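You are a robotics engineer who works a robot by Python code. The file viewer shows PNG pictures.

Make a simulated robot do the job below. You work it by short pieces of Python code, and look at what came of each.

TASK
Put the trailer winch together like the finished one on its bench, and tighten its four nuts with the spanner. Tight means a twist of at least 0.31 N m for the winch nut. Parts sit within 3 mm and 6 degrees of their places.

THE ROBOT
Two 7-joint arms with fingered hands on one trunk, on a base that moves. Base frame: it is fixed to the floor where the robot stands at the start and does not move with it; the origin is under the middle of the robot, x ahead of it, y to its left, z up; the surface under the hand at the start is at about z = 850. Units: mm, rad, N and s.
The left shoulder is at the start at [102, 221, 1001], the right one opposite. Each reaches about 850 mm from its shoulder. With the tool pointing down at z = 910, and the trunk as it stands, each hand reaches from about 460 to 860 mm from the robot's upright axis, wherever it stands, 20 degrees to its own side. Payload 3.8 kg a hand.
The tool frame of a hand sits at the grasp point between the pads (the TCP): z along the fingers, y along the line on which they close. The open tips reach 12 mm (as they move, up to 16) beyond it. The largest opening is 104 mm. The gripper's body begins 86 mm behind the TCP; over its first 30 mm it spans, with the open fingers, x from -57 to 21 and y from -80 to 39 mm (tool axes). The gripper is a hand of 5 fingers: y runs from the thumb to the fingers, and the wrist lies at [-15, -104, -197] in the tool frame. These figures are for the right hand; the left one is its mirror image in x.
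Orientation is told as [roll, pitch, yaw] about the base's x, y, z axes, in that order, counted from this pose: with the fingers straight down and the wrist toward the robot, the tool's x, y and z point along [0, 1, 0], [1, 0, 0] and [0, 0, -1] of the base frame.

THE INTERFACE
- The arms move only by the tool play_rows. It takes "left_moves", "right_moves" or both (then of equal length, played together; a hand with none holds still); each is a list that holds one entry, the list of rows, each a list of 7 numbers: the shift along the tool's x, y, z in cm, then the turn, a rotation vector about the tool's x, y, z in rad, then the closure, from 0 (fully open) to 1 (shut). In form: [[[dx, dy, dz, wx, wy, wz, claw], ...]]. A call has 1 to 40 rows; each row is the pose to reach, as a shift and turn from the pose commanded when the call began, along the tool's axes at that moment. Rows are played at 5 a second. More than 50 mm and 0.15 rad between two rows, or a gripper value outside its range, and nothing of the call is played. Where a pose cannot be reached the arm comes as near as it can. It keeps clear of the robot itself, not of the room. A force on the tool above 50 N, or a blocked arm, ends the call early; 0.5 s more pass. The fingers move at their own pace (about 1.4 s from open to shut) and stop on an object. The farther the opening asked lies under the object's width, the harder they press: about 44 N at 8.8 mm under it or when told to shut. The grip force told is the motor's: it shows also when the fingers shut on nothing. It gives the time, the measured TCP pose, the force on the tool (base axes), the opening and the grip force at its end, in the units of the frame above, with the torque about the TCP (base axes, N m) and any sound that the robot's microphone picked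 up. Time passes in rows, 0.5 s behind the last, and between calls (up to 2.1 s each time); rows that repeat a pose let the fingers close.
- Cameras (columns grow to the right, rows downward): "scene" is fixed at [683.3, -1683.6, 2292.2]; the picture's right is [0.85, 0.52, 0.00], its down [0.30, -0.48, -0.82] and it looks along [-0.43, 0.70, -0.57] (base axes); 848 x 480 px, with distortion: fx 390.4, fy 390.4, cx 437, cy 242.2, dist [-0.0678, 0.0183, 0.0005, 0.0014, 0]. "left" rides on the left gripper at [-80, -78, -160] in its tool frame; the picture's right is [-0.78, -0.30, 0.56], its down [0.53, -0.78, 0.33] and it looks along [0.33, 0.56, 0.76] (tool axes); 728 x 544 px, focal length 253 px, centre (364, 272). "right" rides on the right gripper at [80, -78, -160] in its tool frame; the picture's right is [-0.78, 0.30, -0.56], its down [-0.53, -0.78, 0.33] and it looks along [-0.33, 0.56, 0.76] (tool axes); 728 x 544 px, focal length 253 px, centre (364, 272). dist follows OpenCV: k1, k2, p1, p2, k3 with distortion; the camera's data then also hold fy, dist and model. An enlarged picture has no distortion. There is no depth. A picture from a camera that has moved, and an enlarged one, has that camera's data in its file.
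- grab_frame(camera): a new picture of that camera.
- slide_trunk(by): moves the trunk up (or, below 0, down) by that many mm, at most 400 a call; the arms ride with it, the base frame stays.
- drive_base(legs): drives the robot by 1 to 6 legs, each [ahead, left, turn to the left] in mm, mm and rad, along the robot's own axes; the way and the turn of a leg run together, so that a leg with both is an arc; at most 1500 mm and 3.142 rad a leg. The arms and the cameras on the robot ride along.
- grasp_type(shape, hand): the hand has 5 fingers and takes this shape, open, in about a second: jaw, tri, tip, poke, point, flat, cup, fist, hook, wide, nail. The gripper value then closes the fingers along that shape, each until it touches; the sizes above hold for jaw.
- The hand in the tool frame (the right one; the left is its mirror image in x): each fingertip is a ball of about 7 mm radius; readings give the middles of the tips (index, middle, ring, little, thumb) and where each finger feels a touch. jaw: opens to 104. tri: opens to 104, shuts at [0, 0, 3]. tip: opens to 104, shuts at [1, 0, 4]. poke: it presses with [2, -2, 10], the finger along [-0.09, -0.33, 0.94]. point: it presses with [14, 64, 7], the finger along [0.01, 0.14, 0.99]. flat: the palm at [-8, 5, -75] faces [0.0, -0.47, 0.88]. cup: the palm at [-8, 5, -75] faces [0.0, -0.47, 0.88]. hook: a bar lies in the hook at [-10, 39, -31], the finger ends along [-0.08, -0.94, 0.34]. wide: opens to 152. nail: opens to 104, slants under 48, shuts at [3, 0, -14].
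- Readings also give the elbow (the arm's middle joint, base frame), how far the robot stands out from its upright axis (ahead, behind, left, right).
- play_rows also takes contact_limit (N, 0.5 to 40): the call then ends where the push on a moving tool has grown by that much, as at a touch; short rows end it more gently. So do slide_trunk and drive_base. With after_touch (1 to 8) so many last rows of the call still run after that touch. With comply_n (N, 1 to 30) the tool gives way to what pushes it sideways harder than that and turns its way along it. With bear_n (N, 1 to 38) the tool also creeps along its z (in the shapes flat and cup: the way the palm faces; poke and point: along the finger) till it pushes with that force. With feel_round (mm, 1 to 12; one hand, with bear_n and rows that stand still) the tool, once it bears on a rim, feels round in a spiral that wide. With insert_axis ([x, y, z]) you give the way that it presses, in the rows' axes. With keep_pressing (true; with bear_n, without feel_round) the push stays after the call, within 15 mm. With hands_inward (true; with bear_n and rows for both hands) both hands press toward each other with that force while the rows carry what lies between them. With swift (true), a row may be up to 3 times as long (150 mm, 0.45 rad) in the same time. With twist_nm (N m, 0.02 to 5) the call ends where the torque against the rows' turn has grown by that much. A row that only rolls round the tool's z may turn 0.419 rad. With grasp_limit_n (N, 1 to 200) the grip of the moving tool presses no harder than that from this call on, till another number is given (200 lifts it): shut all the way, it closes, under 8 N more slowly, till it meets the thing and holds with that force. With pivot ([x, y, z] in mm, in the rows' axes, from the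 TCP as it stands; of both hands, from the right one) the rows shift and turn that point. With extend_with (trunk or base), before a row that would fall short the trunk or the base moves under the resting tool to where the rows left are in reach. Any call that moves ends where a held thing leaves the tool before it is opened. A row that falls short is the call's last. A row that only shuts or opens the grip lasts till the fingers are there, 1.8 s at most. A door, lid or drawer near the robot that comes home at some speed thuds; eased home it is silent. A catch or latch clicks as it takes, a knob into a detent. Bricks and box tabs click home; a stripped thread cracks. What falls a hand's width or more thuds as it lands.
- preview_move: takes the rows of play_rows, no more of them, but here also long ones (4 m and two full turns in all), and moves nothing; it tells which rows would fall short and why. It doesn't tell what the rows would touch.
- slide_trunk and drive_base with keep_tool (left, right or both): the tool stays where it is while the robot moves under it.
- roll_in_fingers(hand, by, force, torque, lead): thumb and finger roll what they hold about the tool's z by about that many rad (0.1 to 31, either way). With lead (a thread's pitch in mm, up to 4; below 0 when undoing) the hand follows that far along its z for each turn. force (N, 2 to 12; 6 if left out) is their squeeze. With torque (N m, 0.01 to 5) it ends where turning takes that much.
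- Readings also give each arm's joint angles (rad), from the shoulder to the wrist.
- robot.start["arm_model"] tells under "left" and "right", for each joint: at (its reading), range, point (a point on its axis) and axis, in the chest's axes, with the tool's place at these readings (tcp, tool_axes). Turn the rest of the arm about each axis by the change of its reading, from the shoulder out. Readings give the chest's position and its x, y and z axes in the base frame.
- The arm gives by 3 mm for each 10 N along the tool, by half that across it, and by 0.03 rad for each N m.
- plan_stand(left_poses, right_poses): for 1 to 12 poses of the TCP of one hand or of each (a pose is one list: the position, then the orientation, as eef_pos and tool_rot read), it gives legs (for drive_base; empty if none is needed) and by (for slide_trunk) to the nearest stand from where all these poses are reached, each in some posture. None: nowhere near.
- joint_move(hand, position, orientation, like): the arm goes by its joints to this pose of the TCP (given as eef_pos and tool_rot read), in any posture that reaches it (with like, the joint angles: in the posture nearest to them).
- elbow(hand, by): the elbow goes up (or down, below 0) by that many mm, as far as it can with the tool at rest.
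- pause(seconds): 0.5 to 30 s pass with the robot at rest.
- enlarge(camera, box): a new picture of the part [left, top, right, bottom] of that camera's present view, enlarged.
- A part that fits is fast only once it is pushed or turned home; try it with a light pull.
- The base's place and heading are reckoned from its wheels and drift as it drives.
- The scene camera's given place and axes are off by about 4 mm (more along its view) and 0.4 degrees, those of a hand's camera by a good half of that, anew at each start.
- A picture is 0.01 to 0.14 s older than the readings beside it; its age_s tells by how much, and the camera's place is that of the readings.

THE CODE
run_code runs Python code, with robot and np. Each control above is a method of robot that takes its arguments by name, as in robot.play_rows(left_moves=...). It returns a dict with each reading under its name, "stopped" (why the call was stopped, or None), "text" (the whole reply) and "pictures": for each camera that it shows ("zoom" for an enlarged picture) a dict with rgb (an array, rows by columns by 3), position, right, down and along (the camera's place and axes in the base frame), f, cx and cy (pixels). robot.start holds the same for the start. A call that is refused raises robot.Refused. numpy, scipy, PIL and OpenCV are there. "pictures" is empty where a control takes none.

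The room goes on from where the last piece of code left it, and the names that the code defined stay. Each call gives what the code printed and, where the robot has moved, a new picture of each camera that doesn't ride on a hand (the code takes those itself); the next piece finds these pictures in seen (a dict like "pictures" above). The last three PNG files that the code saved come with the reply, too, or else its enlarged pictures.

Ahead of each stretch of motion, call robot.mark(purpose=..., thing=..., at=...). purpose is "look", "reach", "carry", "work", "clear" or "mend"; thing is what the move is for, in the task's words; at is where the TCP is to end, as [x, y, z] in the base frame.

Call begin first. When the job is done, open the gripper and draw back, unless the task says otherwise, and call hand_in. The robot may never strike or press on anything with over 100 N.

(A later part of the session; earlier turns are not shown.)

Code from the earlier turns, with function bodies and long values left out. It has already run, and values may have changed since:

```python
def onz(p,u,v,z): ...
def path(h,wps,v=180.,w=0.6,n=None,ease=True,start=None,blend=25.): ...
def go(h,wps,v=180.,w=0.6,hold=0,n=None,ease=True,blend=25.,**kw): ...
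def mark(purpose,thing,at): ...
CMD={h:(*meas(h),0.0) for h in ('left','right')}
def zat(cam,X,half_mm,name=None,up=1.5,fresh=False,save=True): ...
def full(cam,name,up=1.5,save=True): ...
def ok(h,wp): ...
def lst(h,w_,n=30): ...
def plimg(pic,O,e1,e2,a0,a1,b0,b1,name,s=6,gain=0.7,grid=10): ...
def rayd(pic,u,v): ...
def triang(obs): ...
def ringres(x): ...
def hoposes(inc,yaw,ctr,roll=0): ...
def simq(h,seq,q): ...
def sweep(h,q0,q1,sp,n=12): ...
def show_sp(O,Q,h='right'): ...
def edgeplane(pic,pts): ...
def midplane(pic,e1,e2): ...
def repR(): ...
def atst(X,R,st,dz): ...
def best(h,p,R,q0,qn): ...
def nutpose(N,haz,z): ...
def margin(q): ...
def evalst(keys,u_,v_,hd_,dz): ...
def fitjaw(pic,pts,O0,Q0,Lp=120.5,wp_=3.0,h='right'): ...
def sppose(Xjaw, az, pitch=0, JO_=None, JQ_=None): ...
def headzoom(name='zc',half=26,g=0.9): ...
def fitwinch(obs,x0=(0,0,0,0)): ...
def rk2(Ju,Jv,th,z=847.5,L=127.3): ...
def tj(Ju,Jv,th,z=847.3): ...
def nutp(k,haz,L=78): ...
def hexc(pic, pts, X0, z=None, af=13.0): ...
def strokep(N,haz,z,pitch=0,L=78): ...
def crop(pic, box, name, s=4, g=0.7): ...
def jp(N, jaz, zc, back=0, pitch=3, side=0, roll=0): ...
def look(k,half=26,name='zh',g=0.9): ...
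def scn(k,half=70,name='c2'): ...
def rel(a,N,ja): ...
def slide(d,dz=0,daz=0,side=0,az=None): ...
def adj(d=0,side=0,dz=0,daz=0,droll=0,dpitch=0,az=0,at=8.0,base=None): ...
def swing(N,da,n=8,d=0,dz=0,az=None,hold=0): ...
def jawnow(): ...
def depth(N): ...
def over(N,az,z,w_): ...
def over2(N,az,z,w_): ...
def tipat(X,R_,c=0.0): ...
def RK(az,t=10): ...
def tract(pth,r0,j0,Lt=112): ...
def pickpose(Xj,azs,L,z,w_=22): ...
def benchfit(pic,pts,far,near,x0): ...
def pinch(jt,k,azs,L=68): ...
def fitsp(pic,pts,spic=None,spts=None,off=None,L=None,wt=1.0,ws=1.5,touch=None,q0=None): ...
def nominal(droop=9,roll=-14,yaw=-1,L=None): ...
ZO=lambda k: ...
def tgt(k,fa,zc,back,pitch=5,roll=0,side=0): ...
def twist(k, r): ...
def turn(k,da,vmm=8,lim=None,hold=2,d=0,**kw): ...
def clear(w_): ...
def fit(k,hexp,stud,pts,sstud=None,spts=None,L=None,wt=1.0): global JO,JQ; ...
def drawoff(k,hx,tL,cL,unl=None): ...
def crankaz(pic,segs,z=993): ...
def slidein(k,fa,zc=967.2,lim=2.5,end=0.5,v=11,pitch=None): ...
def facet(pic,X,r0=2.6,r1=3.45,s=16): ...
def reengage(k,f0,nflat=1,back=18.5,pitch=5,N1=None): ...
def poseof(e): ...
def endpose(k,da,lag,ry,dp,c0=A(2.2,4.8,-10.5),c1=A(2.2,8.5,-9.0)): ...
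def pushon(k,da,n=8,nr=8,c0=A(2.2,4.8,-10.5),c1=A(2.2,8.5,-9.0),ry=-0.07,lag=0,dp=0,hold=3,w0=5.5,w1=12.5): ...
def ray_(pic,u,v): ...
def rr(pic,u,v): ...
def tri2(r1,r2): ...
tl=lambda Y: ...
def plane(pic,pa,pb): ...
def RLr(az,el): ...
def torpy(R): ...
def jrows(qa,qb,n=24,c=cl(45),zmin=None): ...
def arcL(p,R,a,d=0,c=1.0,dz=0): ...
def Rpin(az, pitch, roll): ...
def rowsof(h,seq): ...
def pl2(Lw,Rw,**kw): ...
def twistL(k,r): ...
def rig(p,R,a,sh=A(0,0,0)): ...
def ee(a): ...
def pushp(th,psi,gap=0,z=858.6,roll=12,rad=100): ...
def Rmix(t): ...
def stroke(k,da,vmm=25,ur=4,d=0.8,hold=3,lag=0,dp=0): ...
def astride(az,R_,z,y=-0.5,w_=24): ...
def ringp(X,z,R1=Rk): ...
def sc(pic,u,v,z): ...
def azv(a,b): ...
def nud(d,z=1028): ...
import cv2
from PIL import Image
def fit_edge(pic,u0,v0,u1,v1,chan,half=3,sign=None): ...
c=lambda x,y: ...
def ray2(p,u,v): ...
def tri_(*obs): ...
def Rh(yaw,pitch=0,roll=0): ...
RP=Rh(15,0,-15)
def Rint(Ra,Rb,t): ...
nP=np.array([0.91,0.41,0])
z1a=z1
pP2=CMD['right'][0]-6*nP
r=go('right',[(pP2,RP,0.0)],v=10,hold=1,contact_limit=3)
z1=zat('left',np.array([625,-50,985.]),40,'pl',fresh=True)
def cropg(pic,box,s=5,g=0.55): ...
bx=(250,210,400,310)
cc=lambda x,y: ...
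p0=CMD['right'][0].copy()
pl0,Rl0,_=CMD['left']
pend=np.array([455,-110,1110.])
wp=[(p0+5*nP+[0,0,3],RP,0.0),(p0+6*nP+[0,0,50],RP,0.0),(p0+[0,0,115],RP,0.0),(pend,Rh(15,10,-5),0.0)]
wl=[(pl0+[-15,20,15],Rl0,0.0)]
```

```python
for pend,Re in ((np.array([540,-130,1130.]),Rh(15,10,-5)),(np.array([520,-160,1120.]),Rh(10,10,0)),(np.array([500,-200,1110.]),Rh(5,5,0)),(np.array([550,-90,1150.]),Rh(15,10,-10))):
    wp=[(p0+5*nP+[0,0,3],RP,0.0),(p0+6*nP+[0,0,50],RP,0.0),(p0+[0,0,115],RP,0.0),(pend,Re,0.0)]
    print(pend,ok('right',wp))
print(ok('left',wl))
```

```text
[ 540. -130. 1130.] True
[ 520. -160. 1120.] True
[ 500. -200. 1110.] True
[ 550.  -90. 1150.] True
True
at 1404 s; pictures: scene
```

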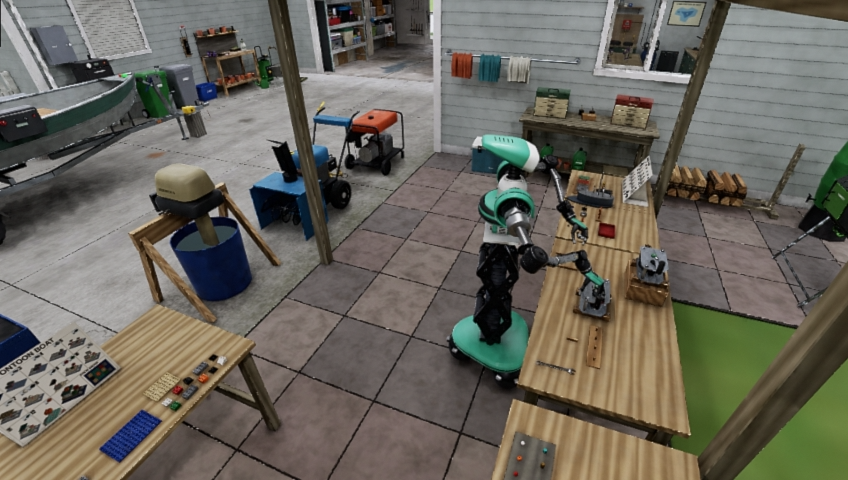

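```python
pend=np.array([515,-165,1140.]); Re=Rh(10,10,0)
wp=[(p0+5*nP+[0,0,3],RP,0.0),(p0+6*nP+[0,0,50],RP,0.0),(p0+[0,0,120],RP,0.0),(pend,Re,0.0)]
if ok('right',wp):
    sR=path('right',wp,v=130,blend=8)
    sL=path('left',wl,n=len(sR))
    print(len(sR),len(sL),[np.round(s[0]-p0,1) for s in sR[:5]])
    mark('clear','pawl',pend)
    r=pl2(sL,sR)
    print(r['stopped'],r['right_eef_pos'],r['right_wrist_force'],r['left_eef_pos'],r['left_gripper_width'],r['right_gripper_width'])
    z1=zat('left',np.array([615,-50,985.]),60,'pl',fresh=True)
    z3=zat('right',np.array([615,-60,990.]),80,'pr',fresh=True)
    z2=zat('scene',np.array([680,40,1000.]),200,'ps',fresh=True)
```

```text
13 13 [array([3. , 1.4, 2.9]), array([ 4.8,  2.2, 16.3]), array([ 5.3,  2.4, 39.4]), array([ 4.3,  2. , 64.3]), array([ 2.4,  1.1, 89.2])]
None [514.7, -164.4, 1141.2] [0.9, -0.4, 0.5] [413.8, 224.4, 1100.1] 98.6 98.5
at 1407 s; pictures: scene, pl.png, pr.png, ps.png
```

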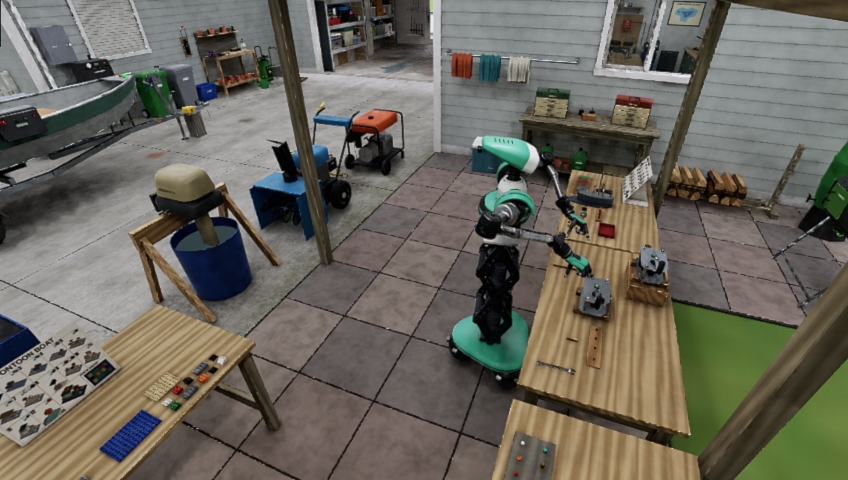

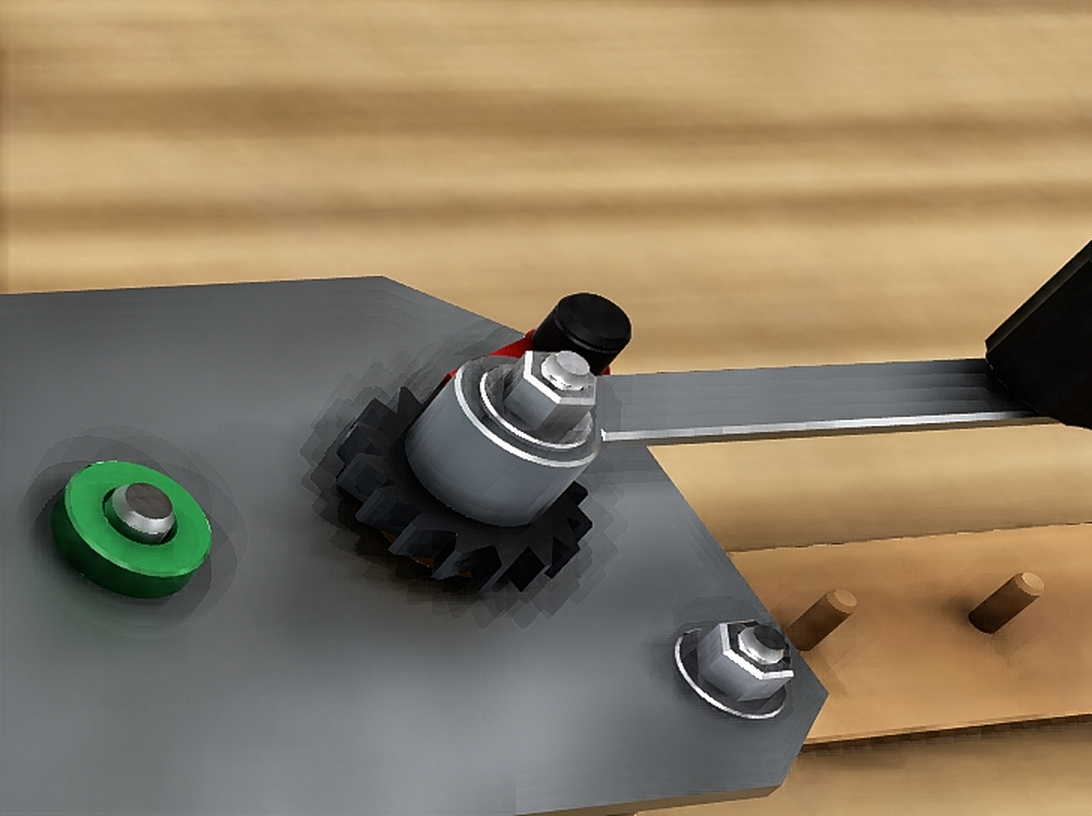

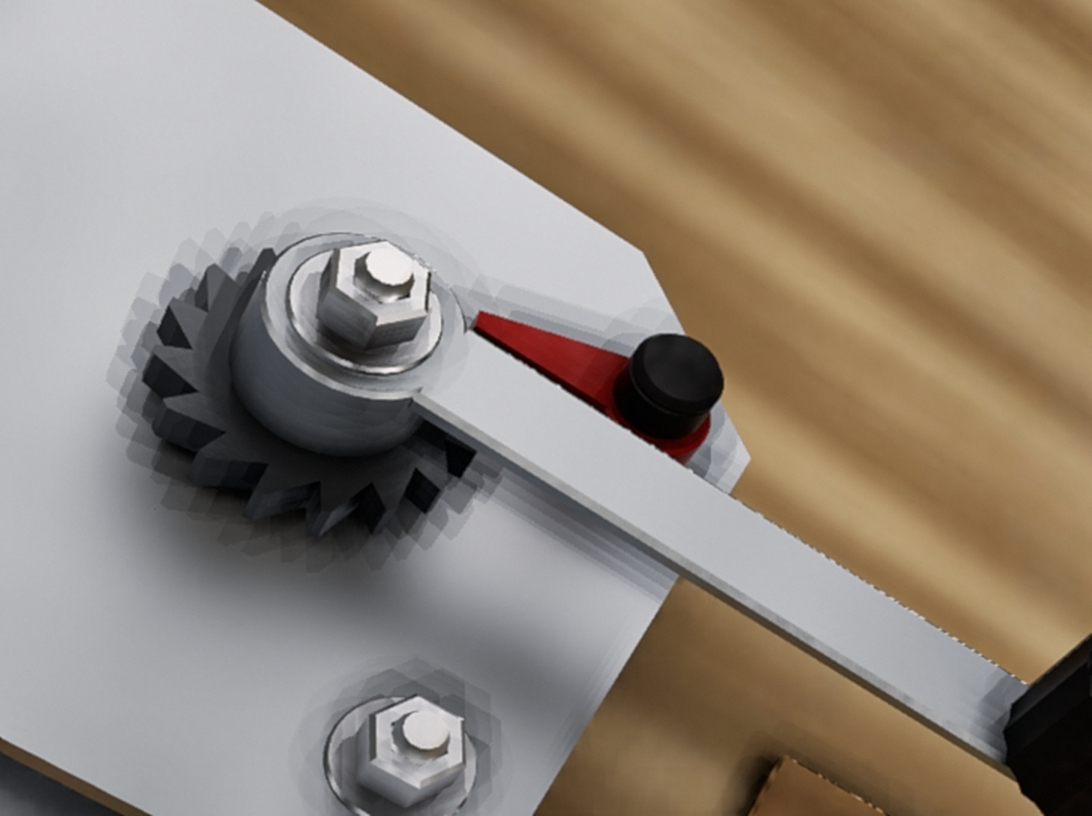

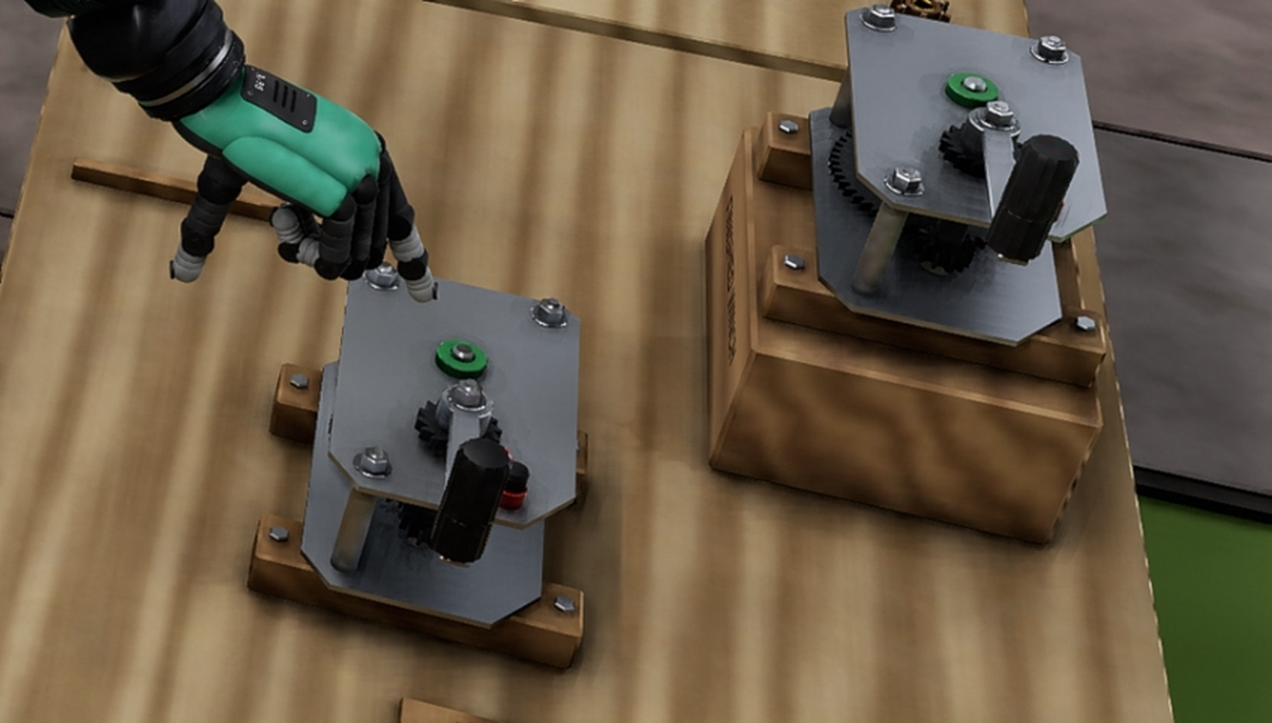

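```python
print('pawl far',crankaz(z3,[((628,357),(481,311))],976),'near',crankaz(z3,[((590,394),(474,327))],976))
print('cover',crankaz(z3,[((643,252),(259,1))],964),'crank',crankaz(z3,[((1026,683),(470,331)),((1002,757),(420,392))],995))
a=full('left','fl')
z5=zat('right',np.array([598,0,940.]),150,'pr',fresh=True)
z6=zat('scene',np.array([560,-60,900.]),420,'ps',fresh=True)
```

```text
pawl far [np.float64(119.6)] near [np.float64(102.1)]
cover [np.float64(99.4)] crank [np.float64(98.9), np.float64(98.4)]
at 1407 s; pictures: fl.png, pr.png, ps.png
```

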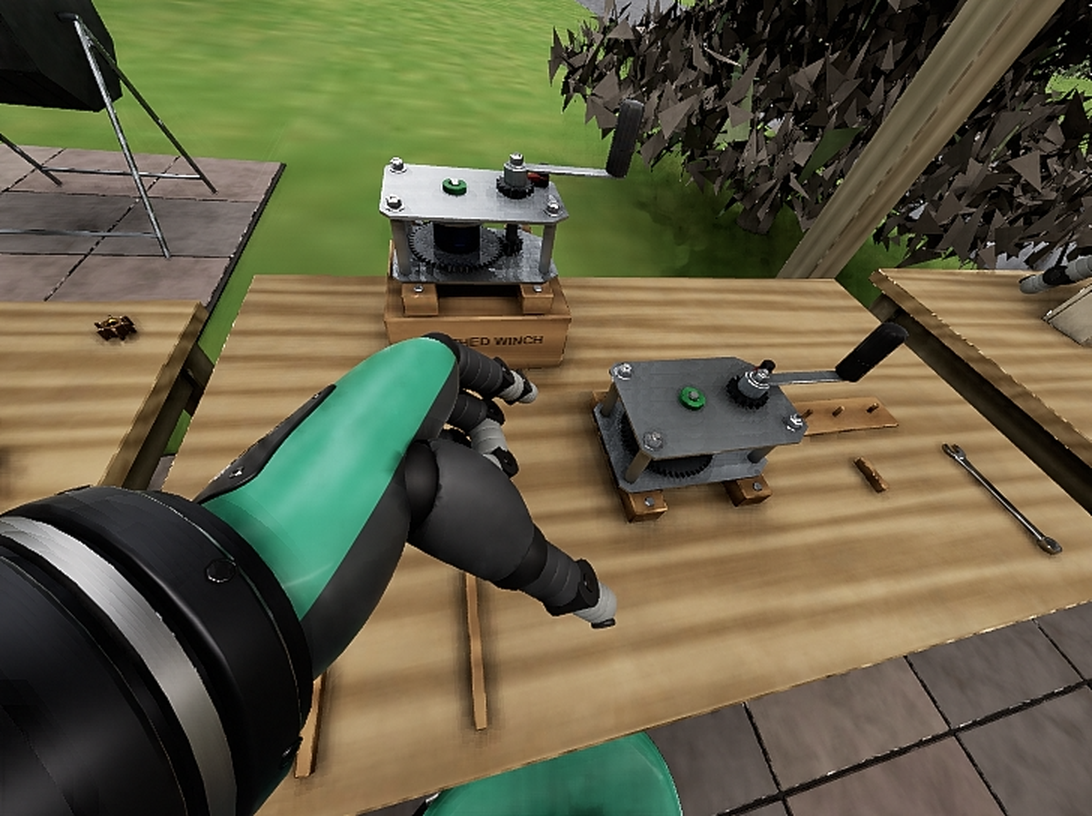

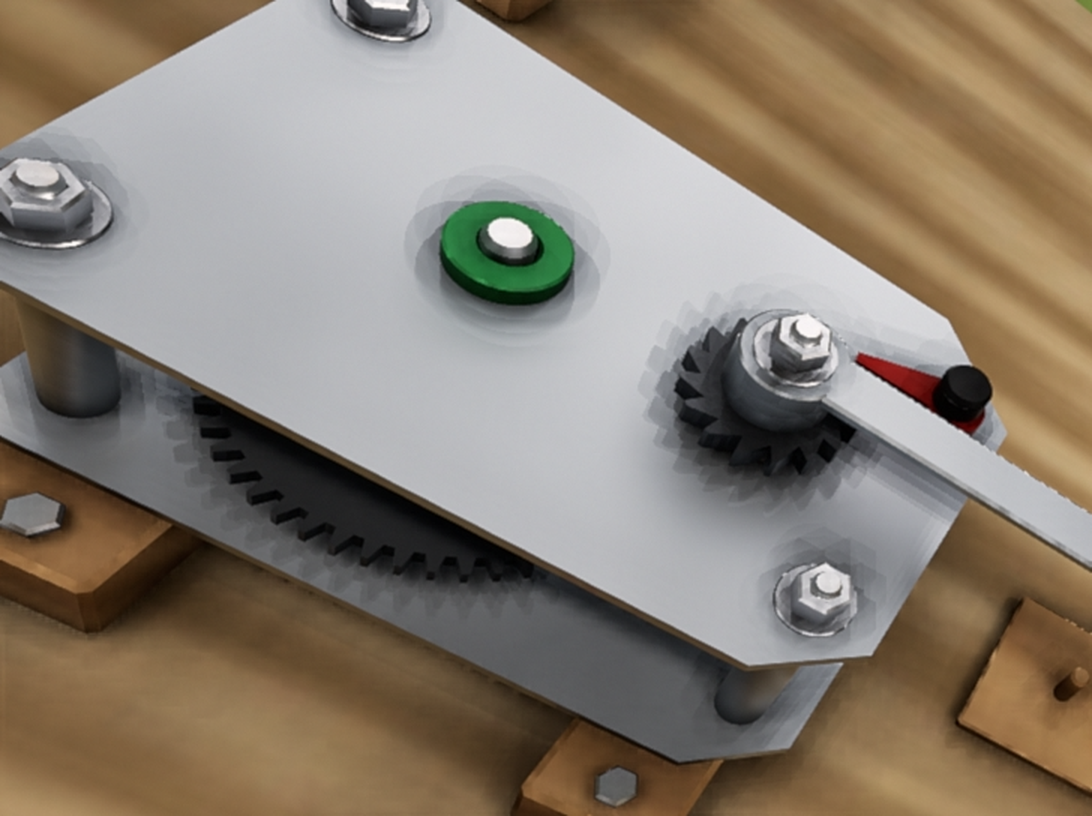

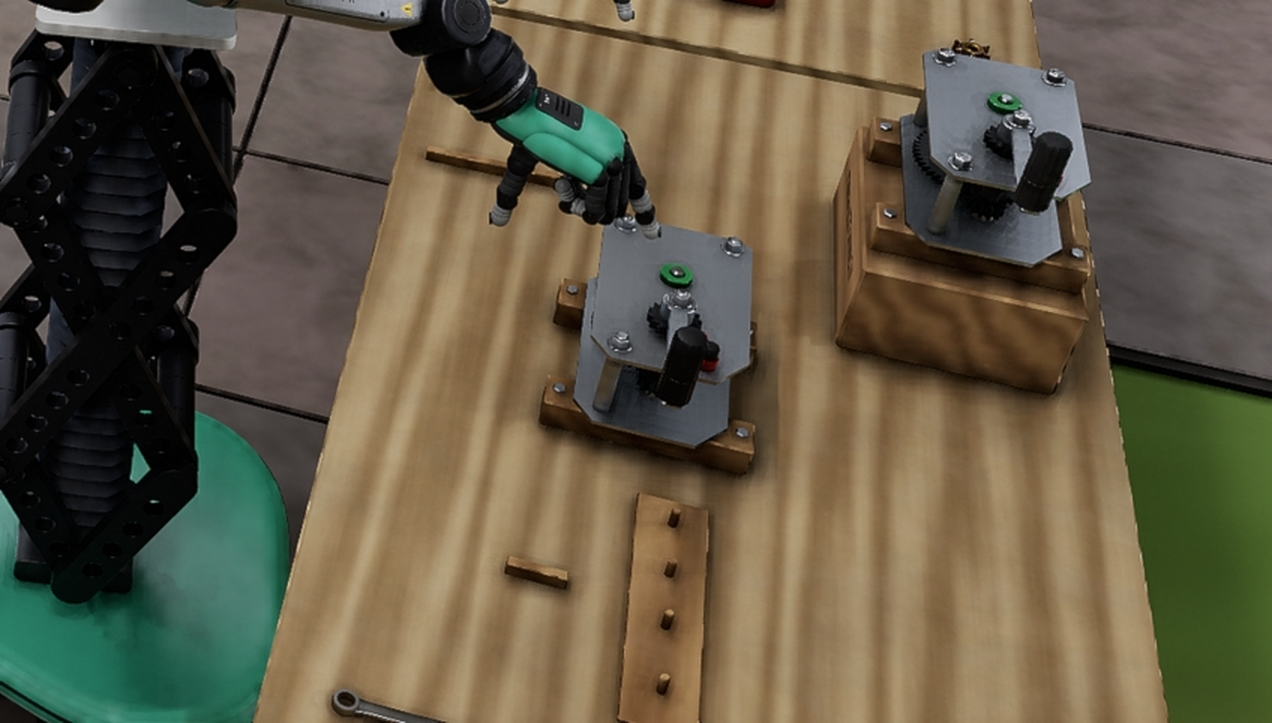

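Request:
hand_in()

```text
Handed in.
```

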